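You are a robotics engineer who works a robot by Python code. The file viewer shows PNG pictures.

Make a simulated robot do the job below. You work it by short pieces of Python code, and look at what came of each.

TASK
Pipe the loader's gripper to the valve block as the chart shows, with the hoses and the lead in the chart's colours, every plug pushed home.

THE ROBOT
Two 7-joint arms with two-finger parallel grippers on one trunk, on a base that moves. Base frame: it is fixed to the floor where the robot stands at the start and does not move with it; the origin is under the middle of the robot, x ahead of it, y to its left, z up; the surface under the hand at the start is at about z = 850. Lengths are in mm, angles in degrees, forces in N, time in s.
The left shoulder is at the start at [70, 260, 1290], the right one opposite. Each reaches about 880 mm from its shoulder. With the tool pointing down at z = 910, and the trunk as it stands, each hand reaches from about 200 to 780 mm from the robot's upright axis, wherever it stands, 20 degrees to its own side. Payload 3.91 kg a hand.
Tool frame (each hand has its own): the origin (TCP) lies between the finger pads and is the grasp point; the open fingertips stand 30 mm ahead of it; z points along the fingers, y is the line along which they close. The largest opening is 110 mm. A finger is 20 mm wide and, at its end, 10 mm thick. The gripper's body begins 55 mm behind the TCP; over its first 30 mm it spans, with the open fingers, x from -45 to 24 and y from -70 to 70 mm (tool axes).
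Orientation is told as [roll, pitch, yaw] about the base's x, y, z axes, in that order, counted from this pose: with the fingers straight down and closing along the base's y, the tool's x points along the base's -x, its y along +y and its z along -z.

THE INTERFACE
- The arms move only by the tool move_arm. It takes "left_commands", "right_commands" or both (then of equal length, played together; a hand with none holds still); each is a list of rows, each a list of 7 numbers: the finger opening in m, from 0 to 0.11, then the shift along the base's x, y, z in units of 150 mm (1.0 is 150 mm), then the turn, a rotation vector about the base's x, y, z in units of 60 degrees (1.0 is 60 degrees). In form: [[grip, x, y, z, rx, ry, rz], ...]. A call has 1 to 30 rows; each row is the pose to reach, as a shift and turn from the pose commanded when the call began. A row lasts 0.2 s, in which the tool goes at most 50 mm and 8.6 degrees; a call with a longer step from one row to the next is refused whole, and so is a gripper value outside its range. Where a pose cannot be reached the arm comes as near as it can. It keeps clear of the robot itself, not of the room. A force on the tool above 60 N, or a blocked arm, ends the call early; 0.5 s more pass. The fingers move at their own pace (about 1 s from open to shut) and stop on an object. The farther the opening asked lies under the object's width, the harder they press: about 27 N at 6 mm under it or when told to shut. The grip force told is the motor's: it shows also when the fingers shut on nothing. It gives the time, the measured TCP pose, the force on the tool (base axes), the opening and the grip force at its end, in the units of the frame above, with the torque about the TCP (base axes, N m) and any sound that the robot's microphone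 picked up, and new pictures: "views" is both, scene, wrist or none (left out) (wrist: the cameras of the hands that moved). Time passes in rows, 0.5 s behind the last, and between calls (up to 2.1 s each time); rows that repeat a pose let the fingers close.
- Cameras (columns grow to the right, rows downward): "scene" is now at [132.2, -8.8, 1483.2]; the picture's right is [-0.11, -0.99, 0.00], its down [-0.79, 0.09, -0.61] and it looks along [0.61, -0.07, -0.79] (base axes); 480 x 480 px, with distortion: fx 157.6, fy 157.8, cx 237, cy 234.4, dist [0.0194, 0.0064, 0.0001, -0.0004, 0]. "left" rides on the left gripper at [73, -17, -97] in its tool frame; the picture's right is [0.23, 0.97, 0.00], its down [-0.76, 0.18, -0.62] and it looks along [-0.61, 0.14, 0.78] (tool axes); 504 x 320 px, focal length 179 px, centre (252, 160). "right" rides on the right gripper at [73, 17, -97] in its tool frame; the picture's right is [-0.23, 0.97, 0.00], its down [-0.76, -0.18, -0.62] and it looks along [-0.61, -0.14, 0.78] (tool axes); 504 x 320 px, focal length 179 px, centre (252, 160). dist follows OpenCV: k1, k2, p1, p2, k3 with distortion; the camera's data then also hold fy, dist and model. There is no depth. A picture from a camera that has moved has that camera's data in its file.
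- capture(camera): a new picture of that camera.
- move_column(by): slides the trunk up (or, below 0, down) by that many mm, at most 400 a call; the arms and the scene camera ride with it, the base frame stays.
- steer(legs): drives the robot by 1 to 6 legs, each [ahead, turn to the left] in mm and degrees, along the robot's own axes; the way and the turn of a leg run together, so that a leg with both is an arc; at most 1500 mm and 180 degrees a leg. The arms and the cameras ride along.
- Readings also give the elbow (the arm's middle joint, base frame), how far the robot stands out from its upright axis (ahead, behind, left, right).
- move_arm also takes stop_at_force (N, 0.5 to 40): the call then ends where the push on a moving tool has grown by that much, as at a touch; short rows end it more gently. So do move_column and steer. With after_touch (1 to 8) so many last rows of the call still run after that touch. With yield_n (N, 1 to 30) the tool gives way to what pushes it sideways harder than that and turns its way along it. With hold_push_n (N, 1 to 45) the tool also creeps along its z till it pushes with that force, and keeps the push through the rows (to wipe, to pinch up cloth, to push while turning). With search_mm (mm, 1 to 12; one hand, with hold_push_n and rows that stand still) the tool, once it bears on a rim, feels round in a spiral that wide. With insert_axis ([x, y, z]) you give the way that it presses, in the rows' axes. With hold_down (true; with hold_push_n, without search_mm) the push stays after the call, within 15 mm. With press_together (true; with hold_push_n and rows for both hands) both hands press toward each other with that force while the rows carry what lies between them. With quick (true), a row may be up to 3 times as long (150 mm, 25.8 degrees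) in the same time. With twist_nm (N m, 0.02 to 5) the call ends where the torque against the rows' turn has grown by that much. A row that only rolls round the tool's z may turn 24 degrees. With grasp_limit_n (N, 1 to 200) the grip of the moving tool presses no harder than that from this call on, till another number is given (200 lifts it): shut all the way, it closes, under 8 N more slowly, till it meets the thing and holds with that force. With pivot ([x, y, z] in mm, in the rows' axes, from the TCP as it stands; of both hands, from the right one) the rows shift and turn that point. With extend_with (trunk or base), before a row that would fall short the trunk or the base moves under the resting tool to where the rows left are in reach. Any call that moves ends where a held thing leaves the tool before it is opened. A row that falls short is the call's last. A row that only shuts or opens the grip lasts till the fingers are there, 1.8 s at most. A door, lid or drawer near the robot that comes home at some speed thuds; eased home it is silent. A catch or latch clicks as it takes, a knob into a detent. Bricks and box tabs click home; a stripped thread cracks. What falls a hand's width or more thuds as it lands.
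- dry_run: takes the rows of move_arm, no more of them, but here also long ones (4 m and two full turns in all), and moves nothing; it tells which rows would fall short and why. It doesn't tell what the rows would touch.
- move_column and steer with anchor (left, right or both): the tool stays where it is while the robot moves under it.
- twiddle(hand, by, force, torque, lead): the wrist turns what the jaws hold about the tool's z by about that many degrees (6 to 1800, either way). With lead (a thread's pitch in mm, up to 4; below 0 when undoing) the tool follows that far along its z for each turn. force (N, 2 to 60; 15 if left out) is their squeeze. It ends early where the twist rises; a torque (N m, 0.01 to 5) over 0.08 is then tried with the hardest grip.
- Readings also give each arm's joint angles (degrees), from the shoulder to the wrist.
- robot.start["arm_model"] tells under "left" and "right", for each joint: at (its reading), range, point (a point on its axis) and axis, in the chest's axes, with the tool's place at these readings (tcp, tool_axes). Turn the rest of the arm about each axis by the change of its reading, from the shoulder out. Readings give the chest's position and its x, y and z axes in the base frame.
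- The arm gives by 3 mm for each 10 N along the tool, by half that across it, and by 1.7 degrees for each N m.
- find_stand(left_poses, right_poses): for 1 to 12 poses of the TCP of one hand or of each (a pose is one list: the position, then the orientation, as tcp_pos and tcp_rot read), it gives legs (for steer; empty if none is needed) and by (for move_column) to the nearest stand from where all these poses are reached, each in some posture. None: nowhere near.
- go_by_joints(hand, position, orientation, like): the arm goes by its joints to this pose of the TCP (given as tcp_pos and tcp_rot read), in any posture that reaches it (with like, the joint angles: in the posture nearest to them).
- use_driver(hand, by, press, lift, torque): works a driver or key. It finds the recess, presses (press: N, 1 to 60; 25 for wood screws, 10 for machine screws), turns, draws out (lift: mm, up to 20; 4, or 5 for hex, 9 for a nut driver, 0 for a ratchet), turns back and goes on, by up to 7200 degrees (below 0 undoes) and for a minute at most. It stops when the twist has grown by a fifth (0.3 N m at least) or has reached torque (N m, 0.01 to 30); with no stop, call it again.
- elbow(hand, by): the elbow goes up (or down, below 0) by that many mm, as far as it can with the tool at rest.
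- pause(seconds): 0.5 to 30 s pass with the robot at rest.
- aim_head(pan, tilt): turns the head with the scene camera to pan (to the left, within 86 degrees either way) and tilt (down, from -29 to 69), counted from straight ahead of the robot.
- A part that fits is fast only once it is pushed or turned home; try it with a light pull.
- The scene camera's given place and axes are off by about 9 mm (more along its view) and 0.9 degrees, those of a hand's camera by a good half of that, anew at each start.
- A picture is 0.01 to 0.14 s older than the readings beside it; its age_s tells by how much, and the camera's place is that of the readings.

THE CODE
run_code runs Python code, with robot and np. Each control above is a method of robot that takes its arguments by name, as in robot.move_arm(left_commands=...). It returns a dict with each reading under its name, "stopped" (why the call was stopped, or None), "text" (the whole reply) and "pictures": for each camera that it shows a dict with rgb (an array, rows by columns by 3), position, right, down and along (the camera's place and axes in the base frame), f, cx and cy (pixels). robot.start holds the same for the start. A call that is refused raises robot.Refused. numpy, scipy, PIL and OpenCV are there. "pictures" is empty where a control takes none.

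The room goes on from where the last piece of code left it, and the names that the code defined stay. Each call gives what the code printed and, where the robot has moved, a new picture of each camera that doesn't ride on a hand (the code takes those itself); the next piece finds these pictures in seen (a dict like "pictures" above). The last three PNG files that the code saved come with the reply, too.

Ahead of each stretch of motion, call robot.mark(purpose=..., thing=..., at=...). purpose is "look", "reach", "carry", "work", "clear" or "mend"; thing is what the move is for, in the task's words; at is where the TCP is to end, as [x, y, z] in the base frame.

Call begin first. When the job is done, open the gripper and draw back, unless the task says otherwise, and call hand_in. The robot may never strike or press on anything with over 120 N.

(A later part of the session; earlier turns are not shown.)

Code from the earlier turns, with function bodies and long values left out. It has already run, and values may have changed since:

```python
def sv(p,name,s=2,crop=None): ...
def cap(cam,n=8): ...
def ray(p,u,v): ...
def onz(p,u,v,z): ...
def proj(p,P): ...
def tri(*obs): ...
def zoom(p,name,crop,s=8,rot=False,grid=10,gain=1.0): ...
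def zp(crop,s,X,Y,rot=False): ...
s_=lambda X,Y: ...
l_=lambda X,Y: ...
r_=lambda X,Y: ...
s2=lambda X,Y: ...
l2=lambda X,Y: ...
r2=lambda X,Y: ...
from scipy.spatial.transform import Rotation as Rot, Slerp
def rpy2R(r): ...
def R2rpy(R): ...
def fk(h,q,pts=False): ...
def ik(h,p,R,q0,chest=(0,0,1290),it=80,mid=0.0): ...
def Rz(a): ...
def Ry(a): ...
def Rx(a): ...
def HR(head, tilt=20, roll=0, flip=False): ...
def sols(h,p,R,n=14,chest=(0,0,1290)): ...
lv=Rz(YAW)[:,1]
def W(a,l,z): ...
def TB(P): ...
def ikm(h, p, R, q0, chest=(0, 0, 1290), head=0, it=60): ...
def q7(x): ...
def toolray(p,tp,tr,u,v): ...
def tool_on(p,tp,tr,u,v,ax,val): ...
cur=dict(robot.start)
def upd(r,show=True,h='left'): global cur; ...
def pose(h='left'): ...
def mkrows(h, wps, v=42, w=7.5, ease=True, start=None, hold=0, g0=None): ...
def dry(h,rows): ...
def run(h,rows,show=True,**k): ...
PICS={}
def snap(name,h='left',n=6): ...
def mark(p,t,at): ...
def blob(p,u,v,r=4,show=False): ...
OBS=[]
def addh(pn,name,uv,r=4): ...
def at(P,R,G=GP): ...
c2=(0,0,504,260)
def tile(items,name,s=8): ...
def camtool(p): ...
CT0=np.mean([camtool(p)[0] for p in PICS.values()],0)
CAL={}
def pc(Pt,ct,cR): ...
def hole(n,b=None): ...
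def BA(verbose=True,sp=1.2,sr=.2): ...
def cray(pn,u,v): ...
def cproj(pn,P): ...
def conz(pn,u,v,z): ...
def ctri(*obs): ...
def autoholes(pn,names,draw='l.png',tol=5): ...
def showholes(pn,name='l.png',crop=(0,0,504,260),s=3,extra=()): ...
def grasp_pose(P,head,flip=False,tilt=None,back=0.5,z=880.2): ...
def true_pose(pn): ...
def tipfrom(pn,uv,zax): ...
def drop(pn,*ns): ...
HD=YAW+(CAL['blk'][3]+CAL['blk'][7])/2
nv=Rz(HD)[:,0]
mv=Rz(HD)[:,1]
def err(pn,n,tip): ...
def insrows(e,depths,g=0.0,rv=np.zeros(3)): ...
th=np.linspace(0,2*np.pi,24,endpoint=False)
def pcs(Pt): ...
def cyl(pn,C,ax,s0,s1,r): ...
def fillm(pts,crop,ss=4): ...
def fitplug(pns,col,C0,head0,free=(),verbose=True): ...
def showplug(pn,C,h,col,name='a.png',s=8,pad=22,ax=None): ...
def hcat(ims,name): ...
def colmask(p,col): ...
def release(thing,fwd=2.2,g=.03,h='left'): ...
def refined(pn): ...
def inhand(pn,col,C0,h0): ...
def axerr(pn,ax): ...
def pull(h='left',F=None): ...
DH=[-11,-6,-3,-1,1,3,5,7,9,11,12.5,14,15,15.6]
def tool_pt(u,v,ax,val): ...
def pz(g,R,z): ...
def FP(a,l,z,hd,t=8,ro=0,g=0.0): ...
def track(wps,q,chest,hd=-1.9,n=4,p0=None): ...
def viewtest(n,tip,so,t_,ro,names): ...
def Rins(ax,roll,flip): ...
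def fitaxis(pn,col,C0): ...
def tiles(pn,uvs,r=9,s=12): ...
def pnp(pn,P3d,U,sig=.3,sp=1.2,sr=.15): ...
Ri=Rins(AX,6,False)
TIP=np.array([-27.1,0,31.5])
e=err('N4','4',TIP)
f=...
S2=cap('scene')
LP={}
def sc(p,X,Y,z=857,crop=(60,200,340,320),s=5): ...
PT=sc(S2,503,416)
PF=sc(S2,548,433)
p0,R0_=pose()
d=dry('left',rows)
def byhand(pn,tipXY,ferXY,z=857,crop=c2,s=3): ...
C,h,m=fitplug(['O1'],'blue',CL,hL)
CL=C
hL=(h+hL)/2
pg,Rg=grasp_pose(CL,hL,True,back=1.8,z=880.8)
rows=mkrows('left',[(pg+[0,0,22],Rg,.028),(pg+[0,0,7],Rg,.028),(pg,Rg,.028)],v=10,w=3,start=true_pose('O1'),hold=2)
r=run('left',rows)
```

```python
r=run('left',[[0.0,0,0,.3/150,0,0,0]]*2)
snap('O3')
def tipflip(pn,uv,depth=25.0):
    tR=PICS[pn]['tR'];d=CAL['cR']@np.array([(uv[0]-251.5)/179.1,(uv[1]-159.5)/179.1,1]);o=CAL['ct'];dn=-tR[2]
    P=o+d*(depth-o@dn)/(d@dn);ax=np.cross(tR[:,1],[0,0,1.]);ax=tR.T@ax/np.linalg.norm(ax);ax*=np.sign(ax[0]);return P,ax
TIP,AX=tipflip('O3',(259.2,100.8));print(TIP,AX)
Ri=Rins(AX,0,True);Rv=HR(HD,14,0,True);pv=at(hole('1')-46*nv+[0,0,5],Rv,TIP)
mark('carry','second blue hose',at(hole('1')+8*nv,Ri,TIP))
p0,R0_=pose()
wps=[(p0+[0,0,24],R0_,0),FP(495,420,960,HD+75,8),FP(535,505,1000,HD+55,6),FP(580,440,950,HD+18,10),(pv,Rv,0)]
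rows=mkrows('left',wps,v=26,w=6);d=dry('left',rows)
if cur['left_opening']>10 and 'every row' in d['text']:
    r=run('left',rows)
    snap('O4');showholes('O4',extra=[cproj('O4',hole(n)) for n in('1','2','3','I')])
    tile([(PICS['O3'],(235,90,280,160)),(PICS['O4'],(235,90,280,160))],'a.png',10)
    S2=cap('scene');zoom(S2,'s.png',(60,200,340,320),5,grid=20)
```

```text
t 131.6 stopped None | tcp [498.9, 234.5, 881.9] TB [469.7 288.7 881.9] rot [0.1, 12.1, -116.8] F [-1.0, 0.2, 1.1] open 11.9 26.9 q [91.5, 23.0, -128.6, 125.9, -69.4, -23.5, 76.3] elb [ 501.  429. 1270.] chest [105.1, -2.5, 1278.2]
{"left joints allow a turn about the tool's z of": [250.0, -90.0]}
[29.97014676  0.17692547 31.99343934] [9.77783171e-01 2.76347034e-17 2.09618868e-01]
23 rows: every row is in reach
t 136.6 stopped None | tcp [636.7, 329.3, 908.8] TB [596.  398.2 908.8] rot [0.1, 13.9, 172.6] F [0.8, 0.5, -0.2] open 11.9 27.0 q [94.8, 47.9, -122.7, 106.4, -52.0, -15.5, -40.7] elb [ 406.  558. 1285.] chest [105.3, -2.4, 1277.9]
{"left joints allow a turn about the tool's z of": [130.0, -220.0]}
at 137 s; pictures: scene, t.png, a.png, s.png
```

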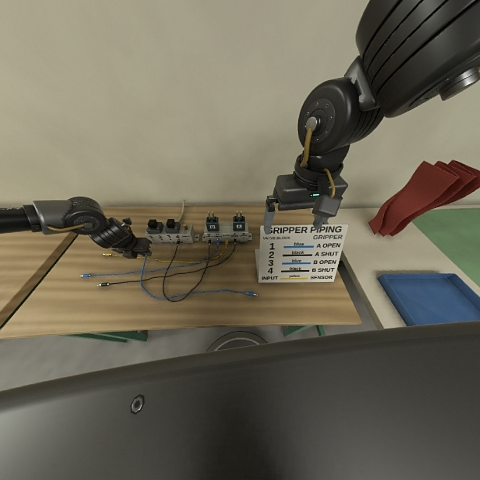

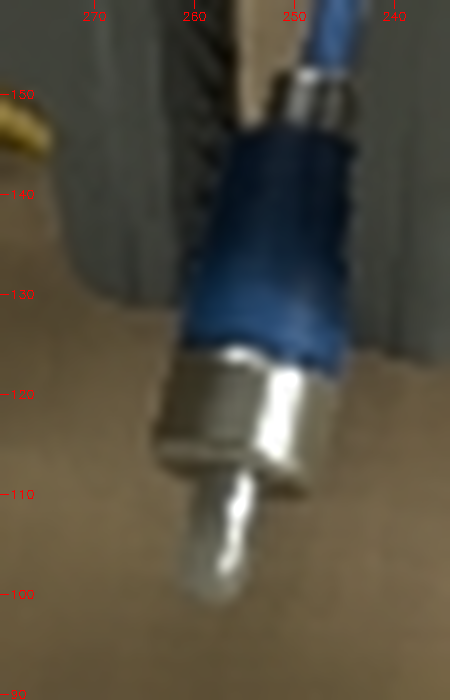

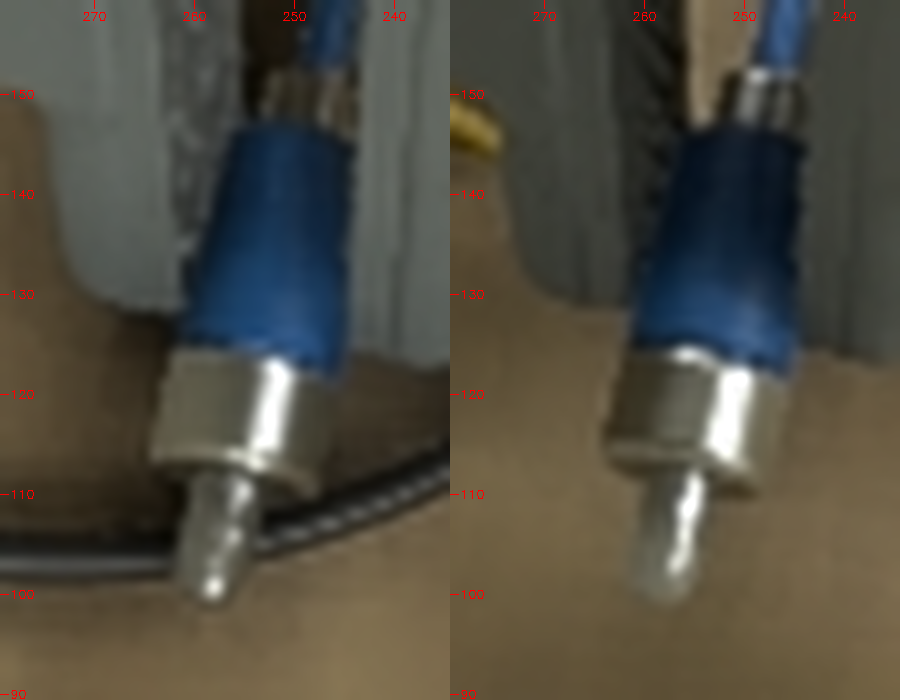

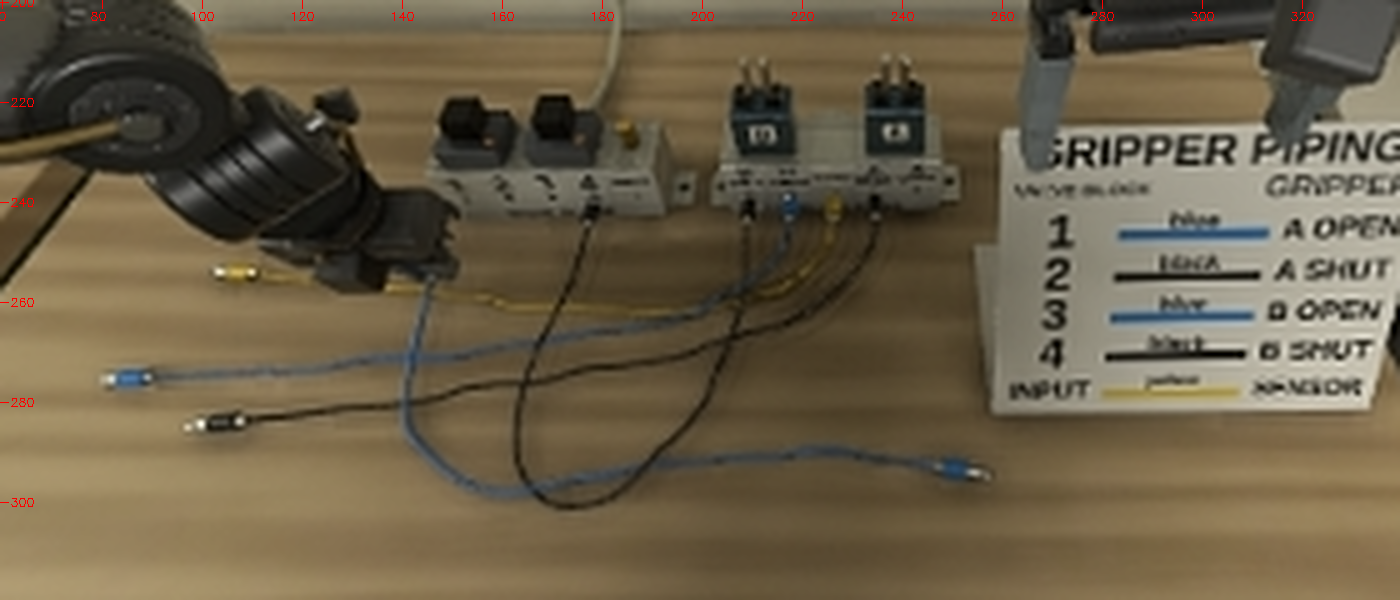

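```python
autoholes('O4',['1','2','3','I'],tol=3);BA(False)
TIP,AX=tipflip('O3',(258.3,100.0));print(TIP)
print('err',err('O4','1',TIP).round(2),'corr',TB(true_pose('O4')[0]-PICS['O4']['tp']).round(2))
showholes('O4','a.png',(220,0,470,170),6)
```

```text
O4 1 pred [276.6  31.2] seen [284.08  24.79] area 58.6 r 8
O4 2 pred [329.6  46.3] seen [334.66  44.91] area 35.3 r 8
O4 3 pred [378.  60.] seen [376.37  72.32] area 37.2 r 8
O4 I pred [463.6  84.3] seen [463.33  91.6 ] area 29.9 r 5
[30.25185569 -0.52443733 32.05260848]
err [49.37 -3.23 -4.13] corr [-2.97 -0.87  0.39]
at 137 s; pictures: a.png
```

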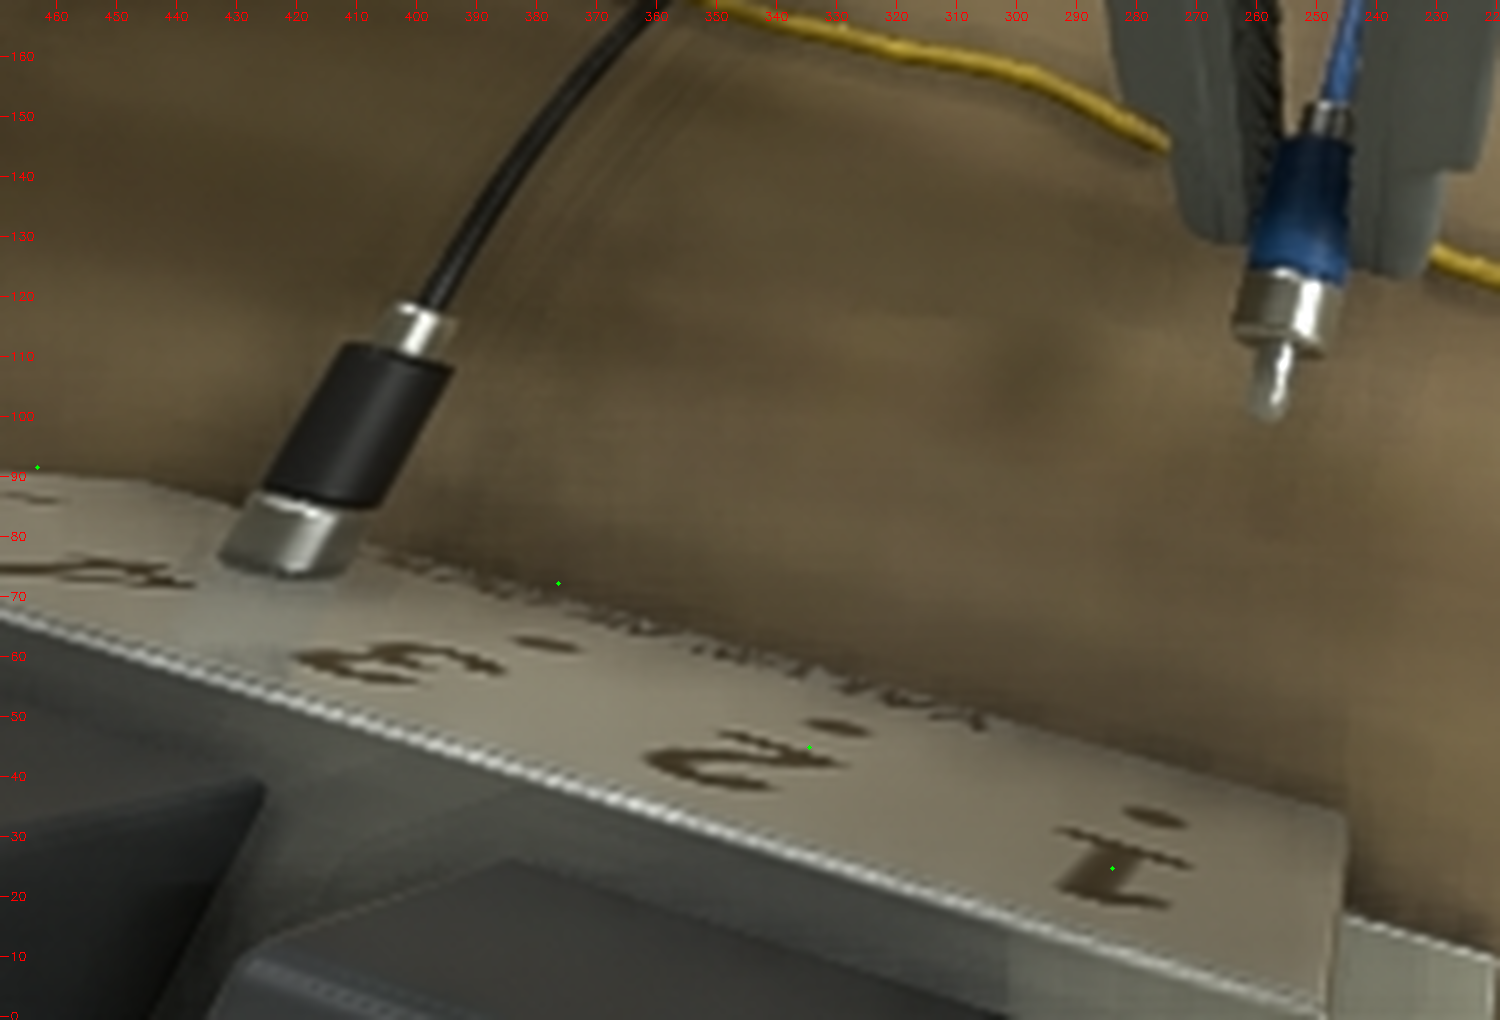

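```python
from scipy.ndimage import map_coordinates
def ellholes(pn,names,tol=4):
    drop(pn,*names);CAL['ps'].pop(pn,None);tp,tR=true_pose(pn);g=PICS[pn]['rgb'].astype(float).mean(2)
    def circ(n,rs): 
        P=np.vstack([hole(n)+r*(np.outer(np.cos(th),mv)+np.outer(np.sin(th),[0,0,1.])) for r in rs]);return pcs((P-tp)@tR)
    T={}
    for n in names:
        r=2. if n in('I','g3') else 3.;T[n]=(circ(n,[.35*r,.6*r,.8*r]),circ(n,[1.35*r,1.6*r]))
    def sco(n,d):
        a,b=T[n];return map_coordinates(g,(b+d).T[::-1],order=1).mean()-map_coordinates(g,(a+d).T[::-1],order=1).mean()
    ds=[np.array([i,j]) for i in np.arange(-tol,tol+.1,.5) for j in np.arange(-tol,tol+.1,.5)]
    d0=max(ds,key=lambda d:sum(sco(n,d) for n in names))
    for n in names:
        d=max([d0+np.array([i,j]) for i in np.arange(-1.2,1.21,.1) for j in np.arange(-1.2,1.21,.1)],key=lambda d:sco(n,d))
        uv=cproj(pn,hole(n))+d;OBS.append((pn,n,uv));print(pn,n,uv.round(2),d.round(1),round(sco(n,d),1))
drop('O4','1','2','3','I');BA(False)
ellholes('O4',['1','2','3','I']);BA(False)
print([np.round(zp((220,0,470,170),6,*XY,True),2) for XY in[(1155,818),(838,728),(546,645),(28,498)]])
print('err',err('O4','1',TIP).round(2),'corr',TB(true_pose('O4')[0]-PICS['O4']['tp']).round(2),CAL['blk'].round(2))
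print([(o[1],(cproj('O4',hole(o[1]))-o[2]).round(2)) for o in OBS if o[0]=='O4'])
```

```text
O4 1 [277.    33.13] [0.4 1.9] 37.5
O4 2 [329.98  48.26] [0.4 2. ] 41.1
O4 3 [378.54  62.11] [0.5 2.1] 36.0
O4 I [462.85  85.98] [-0.7  1.7] 14.5
[array([277.  ,  33.17]), array([329.83,  48.17]), array([378.5,  62. ]), array([464.83,  86.5 ])]
err [44.15 -2.61 -2.97] corr [ 0.72  0.39 -0.66] [ 6.7714e+02  3.1724e+02  8.8132e+02 -5.7000e-01  6.7408e+02  5.7260e+01
  8.8150e+02 -6.6000e-01  3.8960e+01]
[('1', array([0.12, 0.06])), ('2', array([ 0.01, -0.03])), ('3', array([-0.33, -0.16])), ('I', array([0.13, 0.1 ]))]
at 137 s; pictures: none, as the robot has not moved
```

```python
print(CAL['ct']-CT0)
ez=[]
for pn,n,tip in[('J2','g2',(-28.04,0,31.61)),('K2','g4',(-28.7,0,31.59)),('N5','4',(-27.1,0,31.5))]:
    e_=err(pn,n,np.array(tip));ez.append(e_);print(pn,e_.round(2))
dep=25.0-np.mean(ez,0)[2];print('depth',dep)
TIP,AX=tipflip('O3',(258.3,100.0),dep-.3);print(TIP)
Ri=Rins(AX,0,True)
def goin(pn,n,TIP,Ri,depths,stop,pre=((-34,1.5),(-24,.3),(-16,0),(-10,0))):
    p0,Rr=true_pose(pn);rows=[];rv=np.degrees(Rot.from_matrix(Ri@Rr.T).as_rotvec());e=err(pn,n,TIP)
    for i,(s,dz) in enumerate(list(pre)+[(d,0) for d in depths]):
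        k=min(1,(i+1)/3);Rk=Rot.from_rotvec(np.radians(rv*k)).as_matrix()@Rr
        tipw=hole(n)+nv*s+[0,0,dz]-mv*e[1]*(1-k)
        rows.append([0.0,*((at(tipw,Rk,TIP)-p0)/150).tolist(),*(rv*k/60).tolist()])
    return run('left',rows,stop_at_force=stop)
mark('work','second blue hose',at(hole('1')+8*nv,Ri,TIP))
r=goin('O4','1',TIP,Ri,[-6,-3,-1,.5,2,3.5,5],6)
snap('O5');print('by readings',err('O5','1',TIP).round(2));showholes('O5')
```

```text
[ 4.04585798  0.70688904 -4.38927353]
J2 [-8.21  0.38 -0.09]
K2 [-8.34  0.39  0.19]
N5 [-8.14  0.33  0.01]
depth 24.964152274525834
[30.50529565 -0.72464944 31.76311272]
t 140.0 stopped None | tcp [682.5, 321.3, 907.5] TB [642.4 395.4 907.5] rot [-0.6, 12.0, 172.8] F [-2.9, 3.4, -0.8] open 11.9 26.7 q [93.9, 41.2, -122.3, 94.4, -52.5, -8.5, -43.2] elb [ 437.  527. 1285.] chest [104.2, -1.4, 1280.8]
{"left joints allow a turn about the tool's z of": [130.0, -220.0]}
by readings [-0.95 -0.79 -1.46]
at 140 s; pictures: scene, l.png
```

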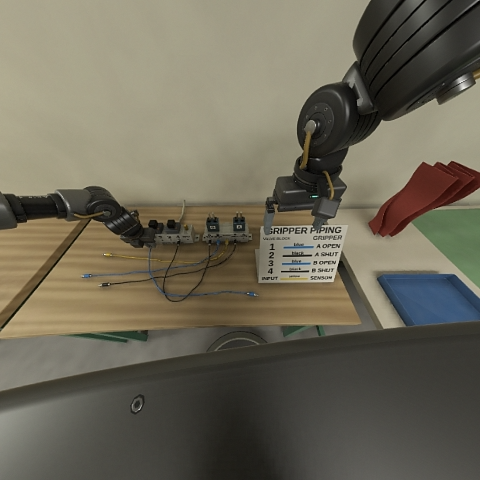

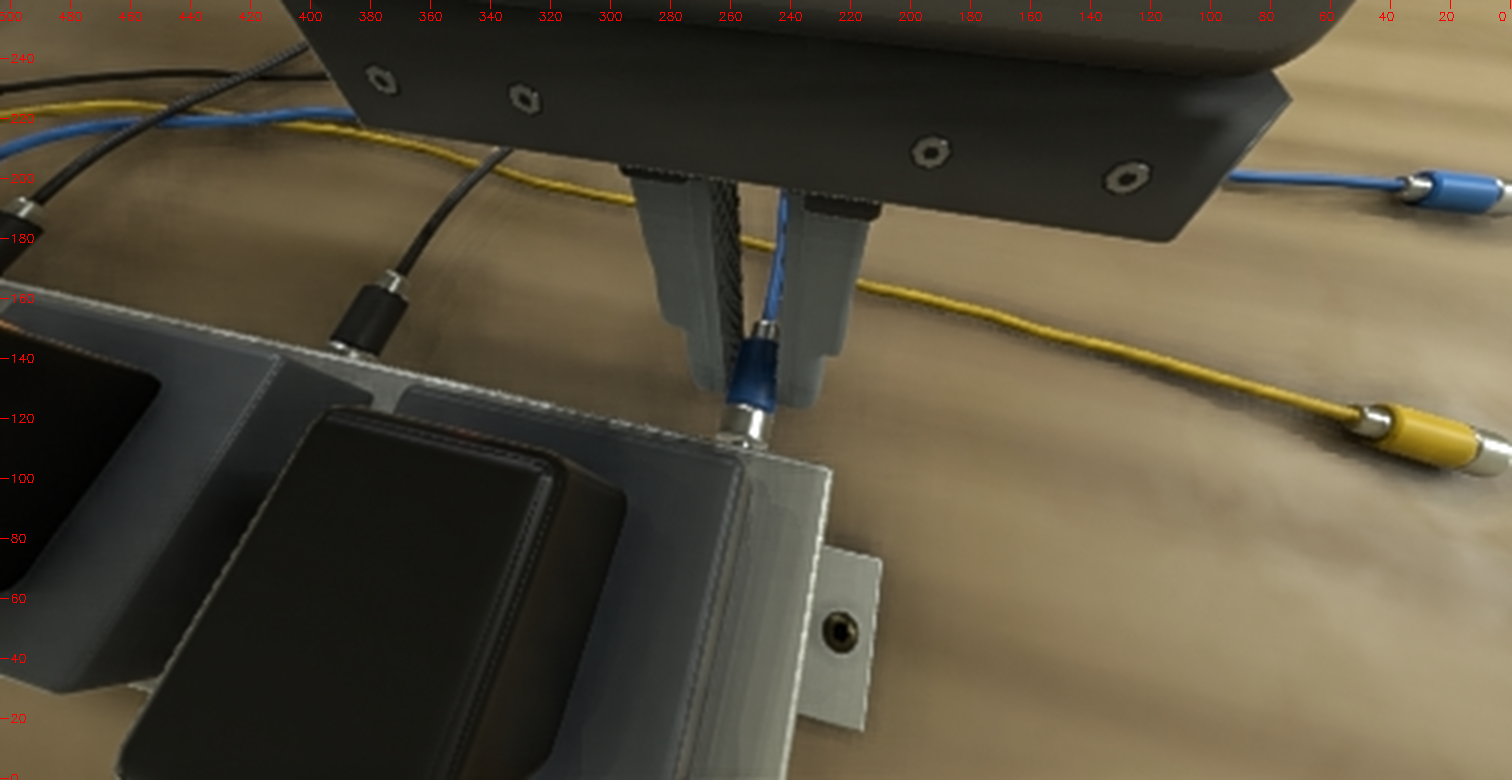

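```python
r=run('left',insrows(np.array([0,1.0,-.3]),[.5,1.5,3,4.5,6,7.5,9,10,10.6]),stop_at_force=18)
snap('O6');print('by readings',err('O6','1',TIP).round(2), 'F',TB(np.array(r['left_wrist_force'])).round(1))
if r.get('heard')=='snap': f=pull()
S2=cap('scene');zoom(S2,'s.png',(60,200,340,320),5,grid=20)
```

```text
t 142.3 stopped None | tcp [689.5, 320.0, 907.6] TB [649.5 394.9 907.6] rot [-0.6, 11.6, 172.7] F [-11.2, 2.9, 1.9] open 11.9 26.7 q [93.6, 40.1, -122.1, 91.7, -52.5, -6.8, -44.4] elb [ 440.  522. 1279.] chest [102.9, -0.3, 1280.6]
{"left joints allow a turn about the tool's z of": [130.0, -230.0], 'heard': 'snap'}
by readings [-7.89 -0.31 -1.31] F [-11.5   1.6   1.9]
pull -8.2 force 4.5 None None 11.9
at 143 s; pictures: scene, s.png
```

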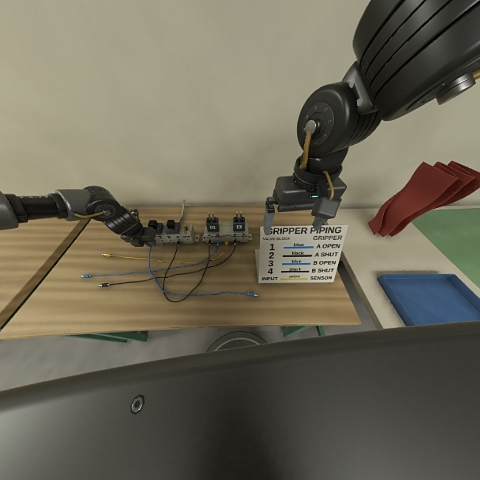

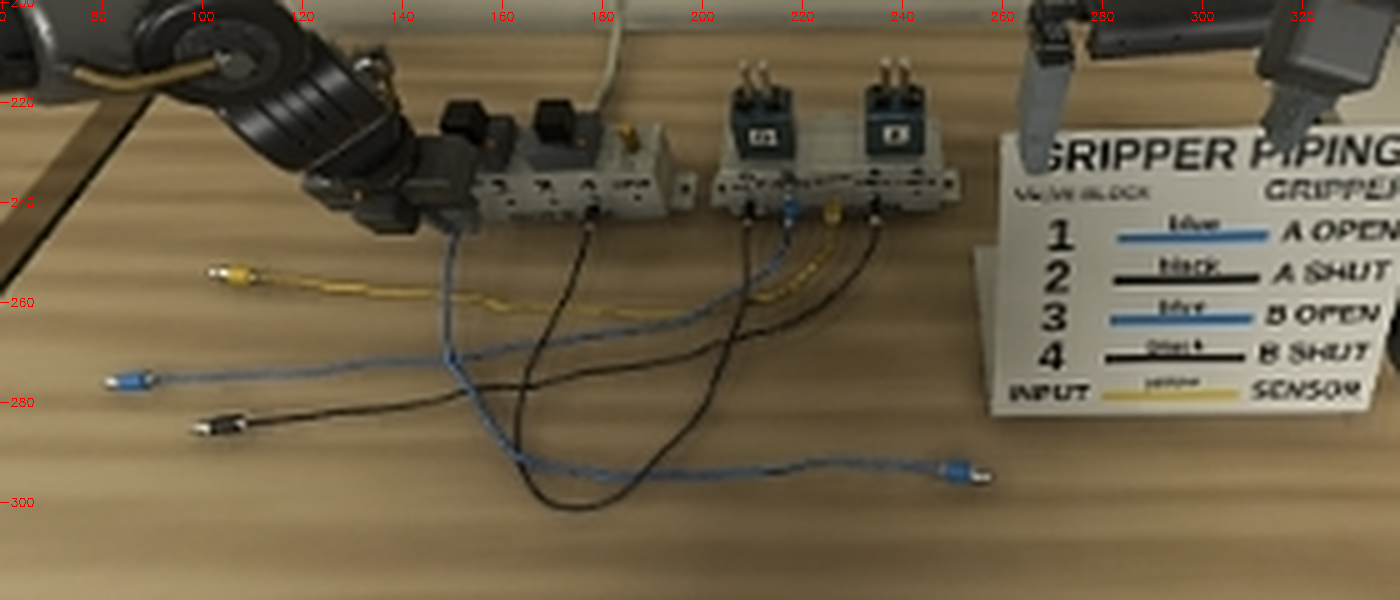

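```python
def approach(C,h,flip,thing,via,g=.03,up=45,back=1.5,v=26):
    p0,R0_=pose();pg,Rg=grasp_pose(C,h,flip,back=back,z=880.8)
    mark('reach',thing,pg)
    Rm=Slerp([0,1],Rot.from_matrix([R0_,Rg]))(.55).as_matrix()
    rows=mkrows('left',[(p0-nv*8+R0_@[0,0,-24],R0_,.026),(via,Rm,g),(pg+[0,0,up],Rg,g)],v=v,w=7.5)
    d=dry('left',rows)
    if 'every row' in d['text']: return run('left',rows)
release('second blue hose',fwd=f*.35,g=.026)
CL,hL=LP['black']
r=approach(CL,hL,True,'black hose',W(565,455,955))
snap('Q1');showholes('Q1',extra=[cproj('Q1',CL)])
```

```text
16 rows: every row is in reach
t 148.0 stopped None | tcp [541.9, 469.4, 927.4] TB [486.2 526.9 927.4] rot [0.1, 11.9, -93.6] F [0.7, 0.3, -0.2] open 30.1 0.1 q [96.8, 61.8, -120.9, 110.7, -74.1, -13.9, 46.4] elb [ 331.  611. 1292.] chest [105.6, -1.3, 1280.5]
{"left joints allow a turn about the tool's z of": [220.0, -120.0]}
at 148 s; pictures: scene, l.png
```

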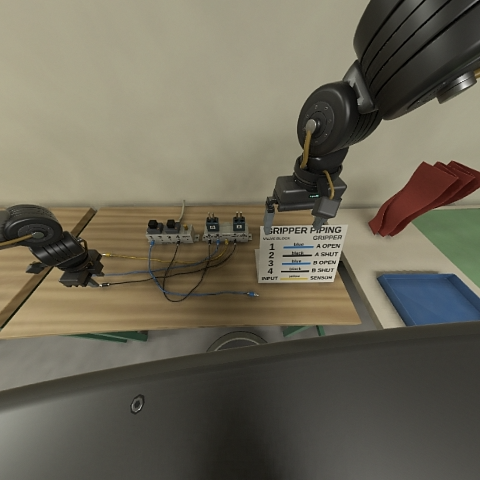

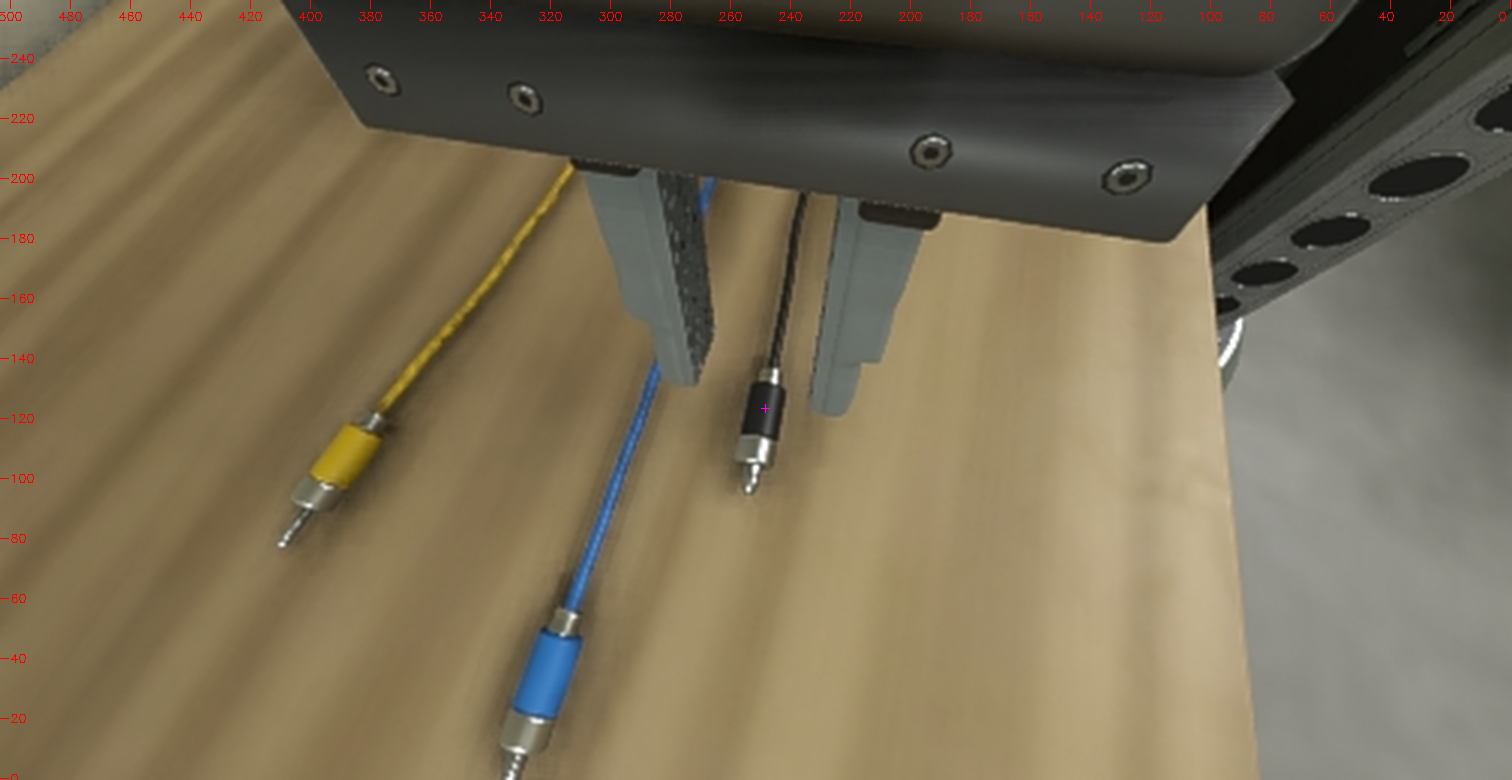

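```python
CL,hL=byhand('Q1',(749,493),(771,369))
LP['blue']=fitplug(['Q1'],'blue',*LP['blue'])[:2];LP['yellow']=byhand('Q1',(281,547),(379,415),856.5)
def pick(pn,CL,hL,flip,thing,g=.03,back=1.8):
    pg,Rg=grasp_pose(CL,hL,flip,back=back,z=880.7)
    r=run('left',mkrows('left',[(pg+[0,0,20],Rg,g),(pg+[0,0,6],Rg,g),(pg,Rg,g)],v=10,w=3,start=true_pose(pn),hold=2))
    fz=r['left_mean force'][2]
    if fz>8: print('pressing hard, not closing');return None
    dz=.3 if fz>1.5 else -.7
    rows=([[g,0,0,dz/150,0,0,0]] if dz<0 else [])+[[0.0,0,0,dz/150,0,0,0]]*2
    return run('left',rows)
r=pick('Q1',CL,hL,True,'black hose')
snap('Q2')
TIP,AX=tipflip('Q2',(259,100.8));Ri=Rins(AX,0,True);Rv=HR(HD,14,0,True);pv=at(hole('2')-46*nv+[0,0,8],Rv,TIP)
mark('carry','black hose',at(hole('2')+8*nv,Ri,TIP))
p0,R0_=pose()
wps=[(p0+[0,0,20]-lv*4,R0_,0),FP(520,475,918,HD+60,12),FP(572,392,925,HD+15,13),(pv,Rv,0)]
rows=mkrows('left',wps,v=22,w=6);d=dry('left',rows)
if r and cur['left_opening']>10 and 'every row' in d['text']:
    r=run('left',rows)
    snap('Q3');ellholes('Q3',['2','3']);BA(False);showholes('Q3','b.png',(190,0,470,170),5)
    tile([(PICS['Q2'],(235,90,280,160)),(PICS['Q3'],(235,90,280,160))],'a.png',10)
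    S2=cap('scene');zoom(S2,'s.png',(60,200,340,320),5,grid=20)
```

```text
tip [484.  560.9 857. ] ferr [488.1 517.8 857. ] head 88.9 len 43.3
blue [526.9 623.3 856.8] head 85.4 {'L': 19.5, 'r': 6.6, 'tip': 26.8, 'z': 856.8} cost 0.013
tip [628.2 617.5 856.5] ferr [621.6 570.4 856.5] head 75.7 len 47.6
t 149.9 stopped None | tcp [541.6, 469.2, 881.8] TB [485.9 526.6 881.8] rot [0.1, 12.1, -91.2] F [0.8, 0.1, 2.2] open 30.1 0.1 q [92.0, 59.1, -124.2, 106.0, -67.2, -15.9, 47.1] elb [ 348.  603. 1268.] chest [105.2, -2.5, 1277.0]
{'left_mean force': [0.02, 0.12, 1.84], 'right_mean force': [-0.27, 0.0, 0.24], "left joints allow a turn about the tool's z of": [220.0, -120.0]}
t 150.9 stopped None | tcp [541.4, 468.8, 881.9] TB [485.8 526.2 881.9] rot [0.1, 12.0, -91.2] F [0.3, -0.6, 3.7] open 11.9 27.3 q [92.0, 59.2, -124.2, 106.3, -67.2, -16.0, 47.2] elb [ 346.  605. 1268.] chest [105.2, -2.7, 1276.9]
{"left joints allow a turn about the tool's z of": [220.0, -120.0]}
19 rows: every row is in reach
t 155.2 stopped None | tcp [631.9, 288.6, 910.9] TB [595.8 357.2 910.9] rot [-0.4, 14.3, 172.8] F [0.5, 0.7, -0.3] open 11.9 26.9 q [93.6, 43.1, -120.7, 109.0, -54.8, -18.7, -33.3] elb [ 429.  534. 1280.] chest [104.9, -1.8, 1279.4]
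{"left joints allow a turn about the tool's z of": [140.0, -210.0]}
Q3 2 [273.58  34.13] [-0.4  1.1] 41.5
Q3 3 [325.6   49.07] [-0.5  1.1] 37.1
at 155 s; pictures: scene, t.png, a.png, s.png
```

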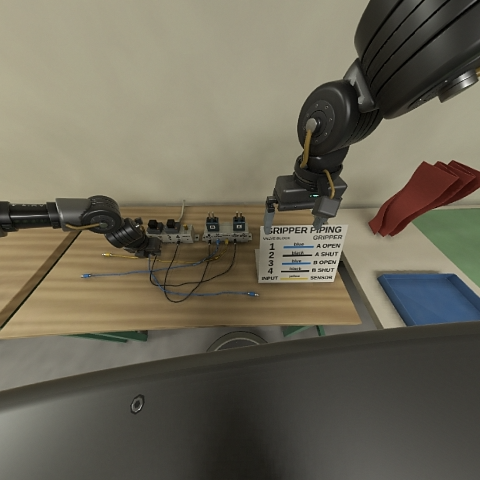

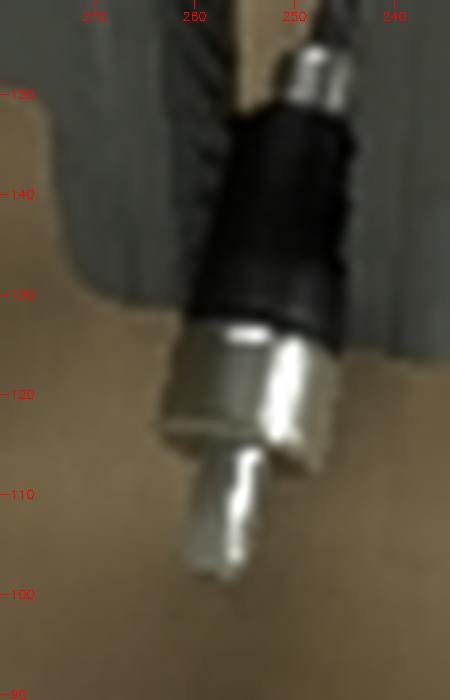

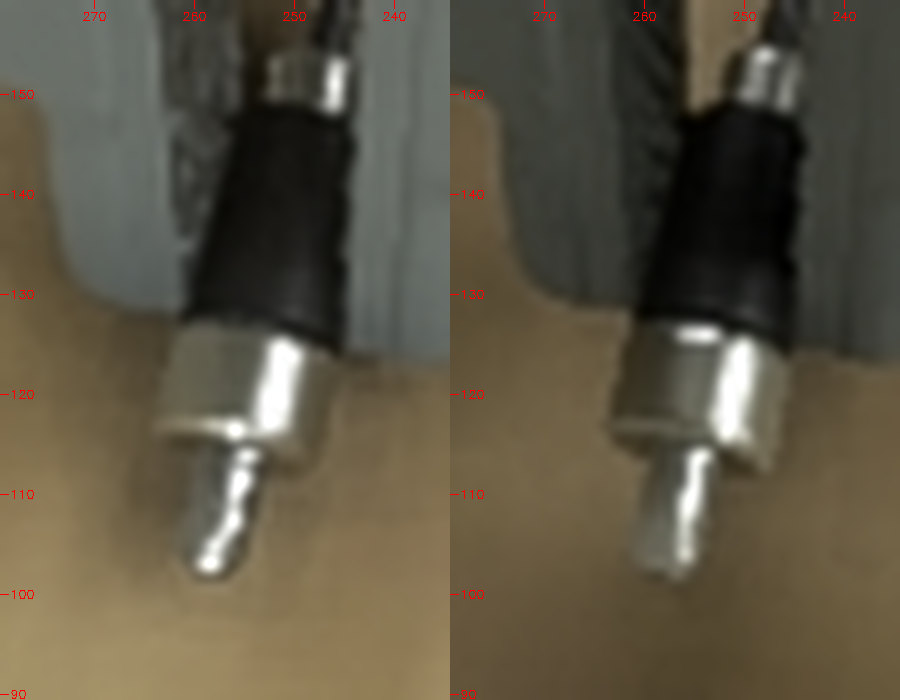

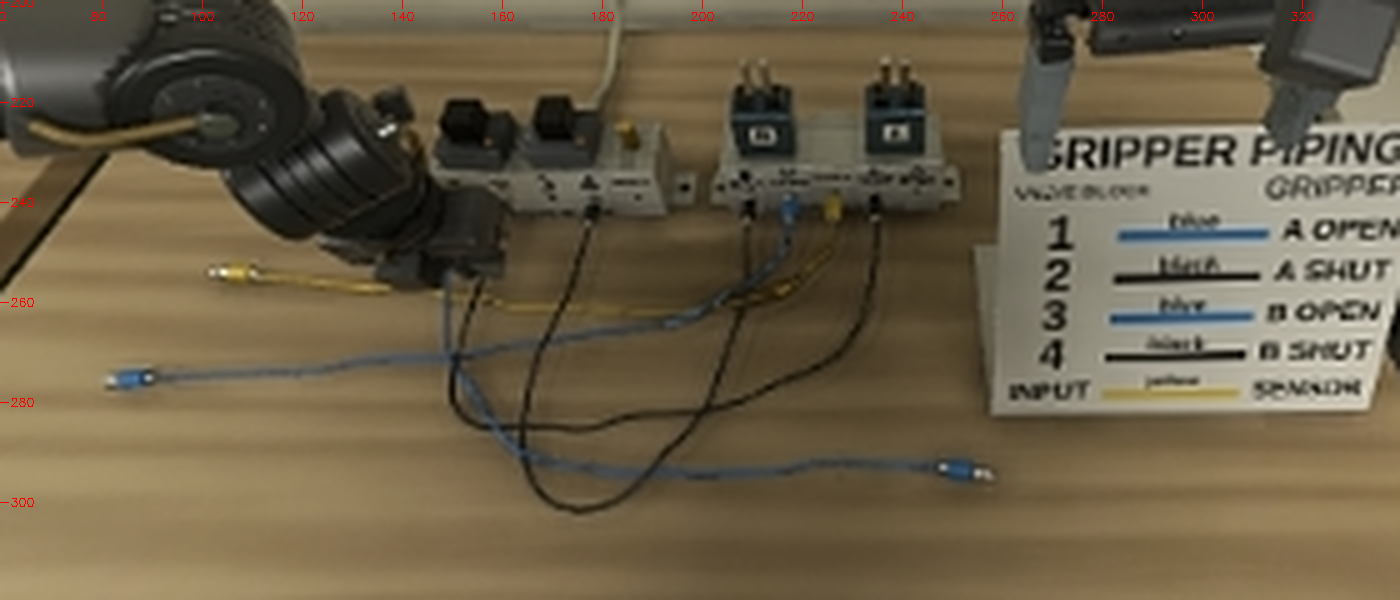

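```python
TIP,AX=tipflip('Q2',(258.2,102.3),24.9);print(TIP);TIP[1]=.1
print('err',err('Q3','2',TIP).round(2),'corr',TB(true_pose('Q3')[0]-PICS['Q3']['tp']).round(2))
Ri=Rins(AX,0,True)
mark('work','black hose',at(hole('2')+8*nv,Ri,TIP))
DF=[-6,-3,-1,.5,2,3.5,5,7,9,11,12.5,14,15,15.6]
r=goin('Q3','2',TIP,Ri,DF,18,pre=((-36,4),(-26,1.2),(-17,0),(-10,0)))
snap('Q4');print('by readings',err('Q4','2',TIP).round(2), 'F',TB(np.array(r['left_wrist_force'])).round(1))
if r.get('heard')=='snap': f=pull()
showholes('Q4')
```

```text
[28.87876474 -0.38918367 31.59402062]
err [45.31  0.09 -6.12] corr [ 0.54 -0.12  0.  ]
t 159.9 stopped None | tcp [687.0, 280.9, 906.5] TB [651.4 355.7 906.5] rot [0.1, 11.5, 172.7] F [-10.7, 1.4, 0.7] open 11.9 26.8 q [92.3, 37.1, -119.0, 93.3, -54.9, -8.5, -40.1] elb [ 456.  507. 1276.] chest [104.2, -0.9, 1278.7]
{"left joints allow a turn about the tool's z of": [140.0, -220.0], 'heard': 'snap'}
by readings [-8.58  1.07  0.01] F [-10.8   0.2   0.7]
pull -7.8 force 2.6 None None 11.9
at 161 s; pictures: scene, l.png
```

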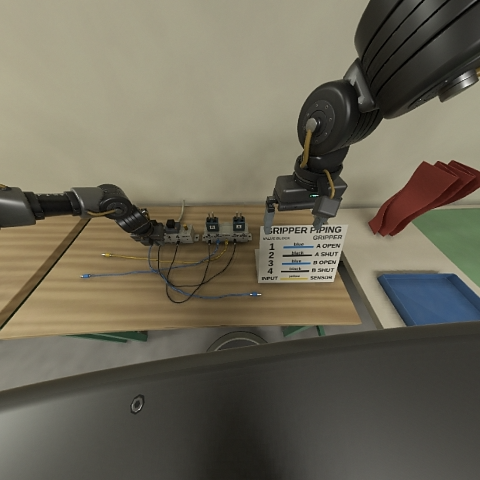

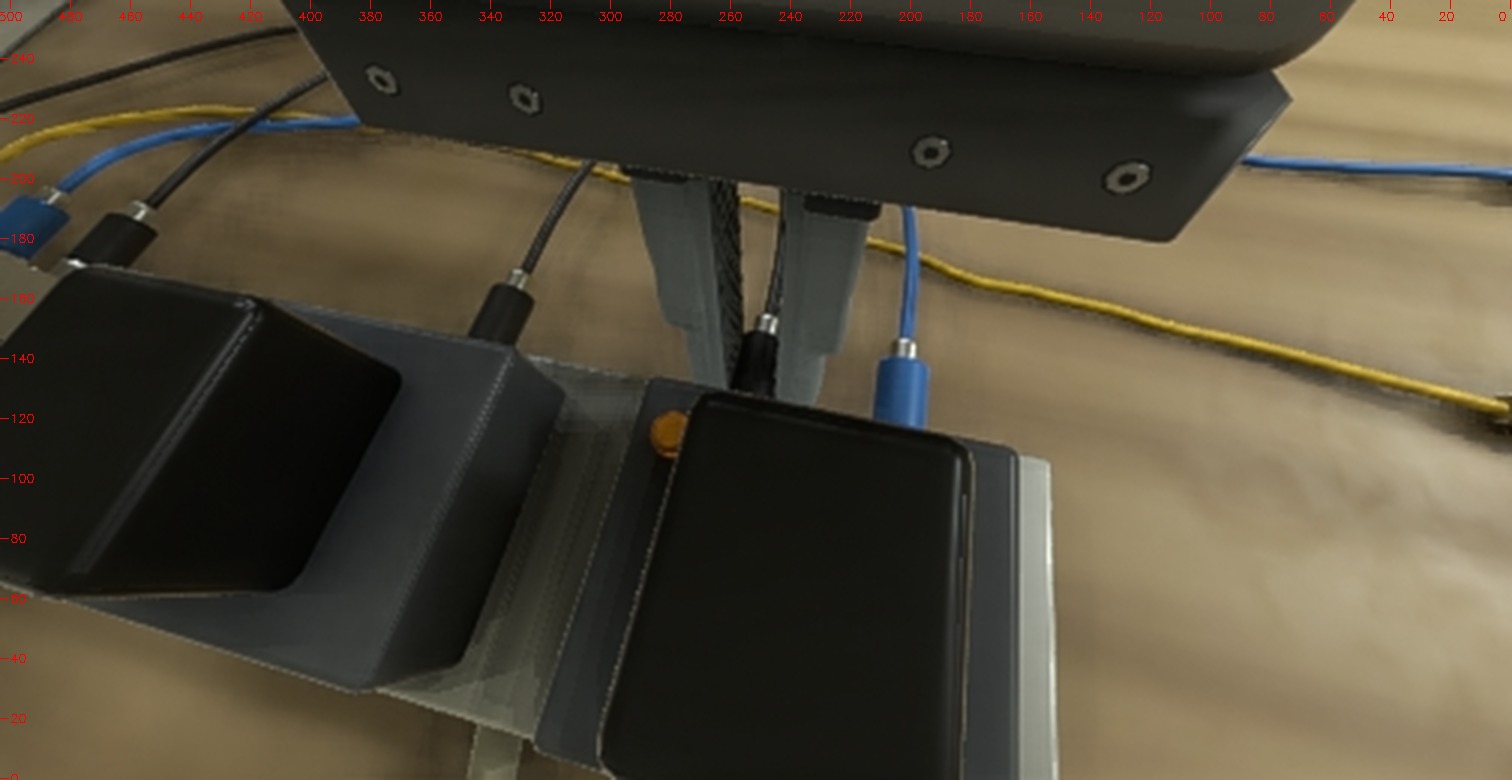

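```python
release('black hose',fwd=f*.35,g=.026)
CL,hL=LP['blue']
r=approach(CL,hL,True,'blue hose',W(580,490,960),v=30)
snap('U1');showholes('U1',extra=[cproj('U1',CL)])
C,h,m=fitplug(['U1'],'blue',CL,hL);showplug('U1',C,h,'blue')
```

```text
16 rows: every row is in reach
t 165.6 stopped None | tcp [592.2, 555.6, 925.7] TB [526.6 618.1 925.7] rot [-0.2, 11.9, -94.6] F [-0.4, -0.5, -0.2] open 30.3 0.1 q [95.5, 63.2, -119.4, 89.0, -70.5, -8.0, 23.3] elb [ 328.  612. 1285.] chest [105.1, -1.5, 1279.8]
{"left joints allow a turn about the tool's z of": [200.0, -150.0]}
blue [527.8 622.4 856.8] head 84.6 {'L': 19.5, 'r': 6.6, 'tip': 26.8, 'z': 856.8} cost 0.048
at 166 s; pictures: scene, l.png, a.png
```

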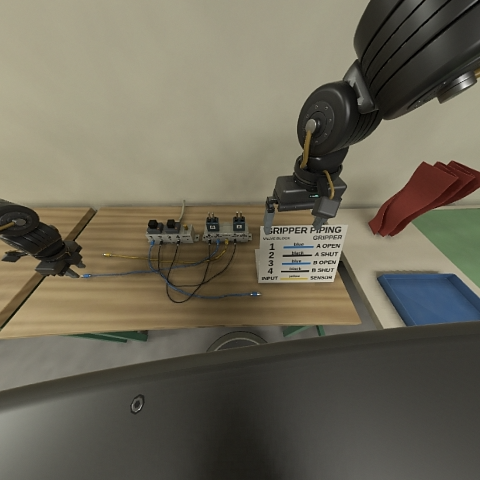

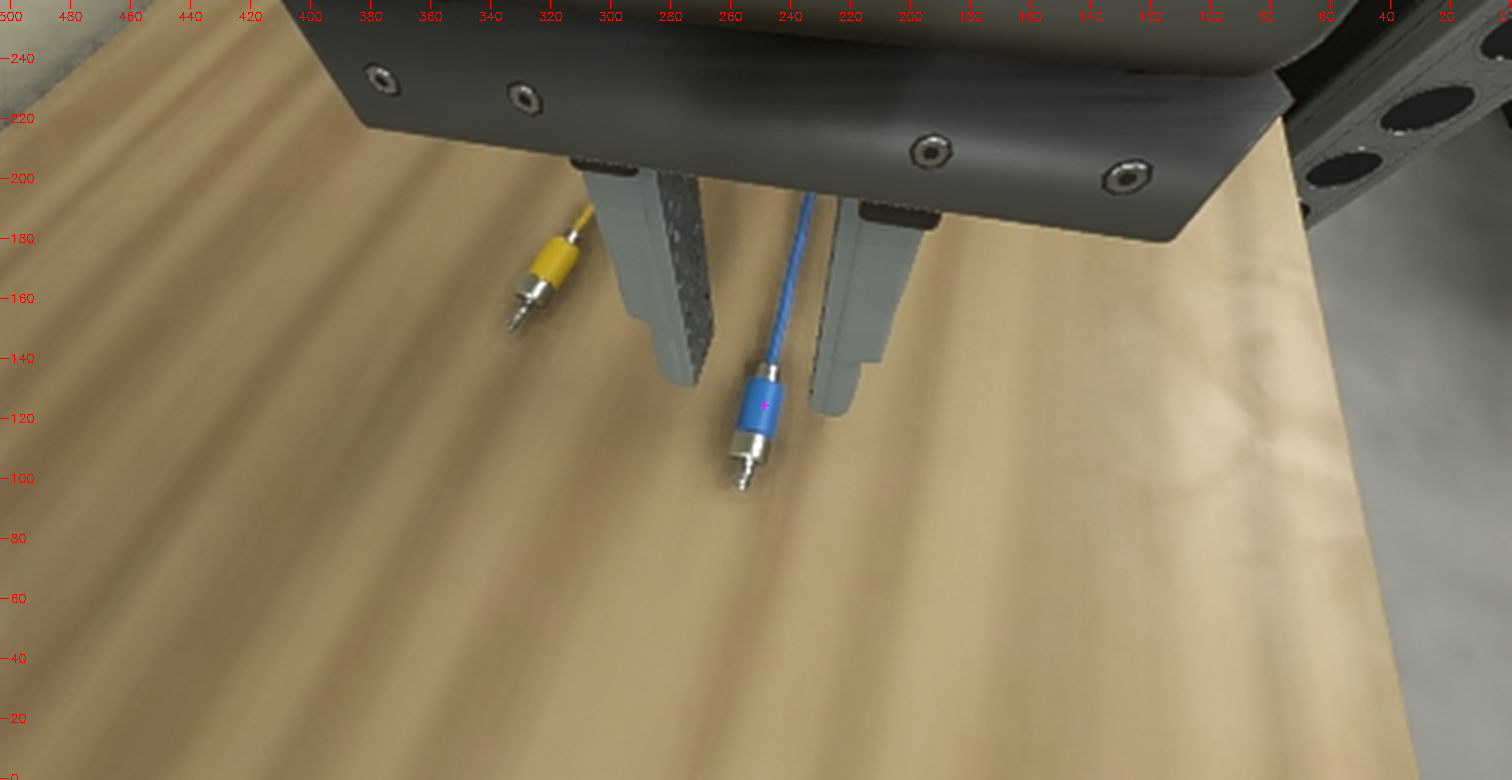

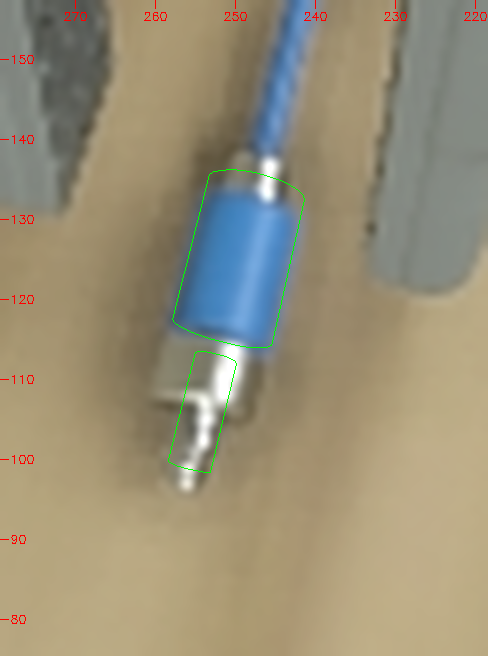

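```python
CL,hL=byhand('U1',(742,489),(770,366))
LP['yellow']=byhand('U1',(511,331),(576,229),856.5)
r=pick('U1',CL,hL,True,'blue hose',back=2.2)
snap('U2')
TIP,AX=tipflip('U2',(259,100.8));Ri=Rins(AX,0,True);Rv=HR(HD,14,0,True);pv=at(hole('3')-46*nv+[0,0,9],Rv,TIP)
mark('carry','blue hose',at(hole('3')+8*nv,Ri,TIP))
p0,R0_=pose()
wps=[(p0+[0,0,20]-lv*5,R0_,0),FP(535,520,925,HD+62,12),FP(555,410,940,HD+25,13),FP(582,330,925,HD+5,14),(pv,Rv,0)]
rows=mkrows('left',wps,v=22,w=6);d=dry('left',rows)
if r and cur['left_opening']>10 and 'every row' in d['text']:
    r=run('left',rows)
    snap('U3');ellholes('U3',['3','I']);BA(False);showholes('U3','b.png',(130,0,470,190),4)
    tile([(PICS['U2'],(235,90,280,160)),(PICS['U3'],(235,90,280,160))],'a.png',10)
    showholes('U3','b.png',(130,0,470,190),4)
    S2=cap('scene');zoom(S2,'s.png',(60,200,340,320),5,grid=20)
```

```text
tip [527.  651.7 857. ] ferr [528.4 608.6 857. ] head 85.4 len 43.2
tip [628.1 618.2 856.5] ferr [622.4 568.8 856.5] head 76.9 len 49.7
t 167.5 stopped None | tcp [592.6, 552.9, 881.8] TB [527.3 615.5 881.8] rot [0.1, 12.0, -94.6] F [0.1, -0.4, 1.0] open 30.1 0.0 q [88.9, 61.2, -119.5, 85.4, -64.0, -9.3, 22.4] elb [ 332.  611. 1262.] chest [105.3, -1.7, 1279.8]
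{'left_mean force': [0.24, 0.05, 0.05], 'right_mean force': [0.09, 0.56, -0.36], "left joints allow a turn about the tool's z of": [200.0, -150.0]}
t 168.6 stopped None | tcp [594.2, 551.4, 882.1] TB [529.  614.2 882.1] rot [0.1, 12.0, -94.6] F [-1.3, 0.4, 0.0] open 12.1 27.0 q [88.9, 61.2, -119.5, 85.6, -64.1, -9.4, 22.6] elb [ 331.  606. 1259.] chest [105.1, -1.7, 1279.8]
{'left_mean force': [-0.7, 0.15, 1.02], 'right_mean force': [-0.12, 0.24, 0.24], "left joints allow a turn about the tool's z of": [200.0, -150.0]}
20 rows: every row is in reach
t 173.0 stopped None | tcp [624.3, 250.9, 912.2] TB [592.4 318.9 912.2] rot [0.3, 13.7, 173.2] F [-0.2, -0.4, -0.4] open 12.1 26.8 q [91.6, 39.0, -116.8, 110.6, -58.7, -19.9, -26.9] elb [ 448.  517. 1276.] chest [105.2, -0.9, 1278.0]
{"left joints allow a turn about the tool's z of": [150.0, -200.0]}
U3 3 [275.24  29.96] [-0.7  2. ] 43.5
U3 I [374.2   59.71] [-1.1  1.9] 27.4
at 173 s; pictures: scene, a.png, b.png, s.png
```

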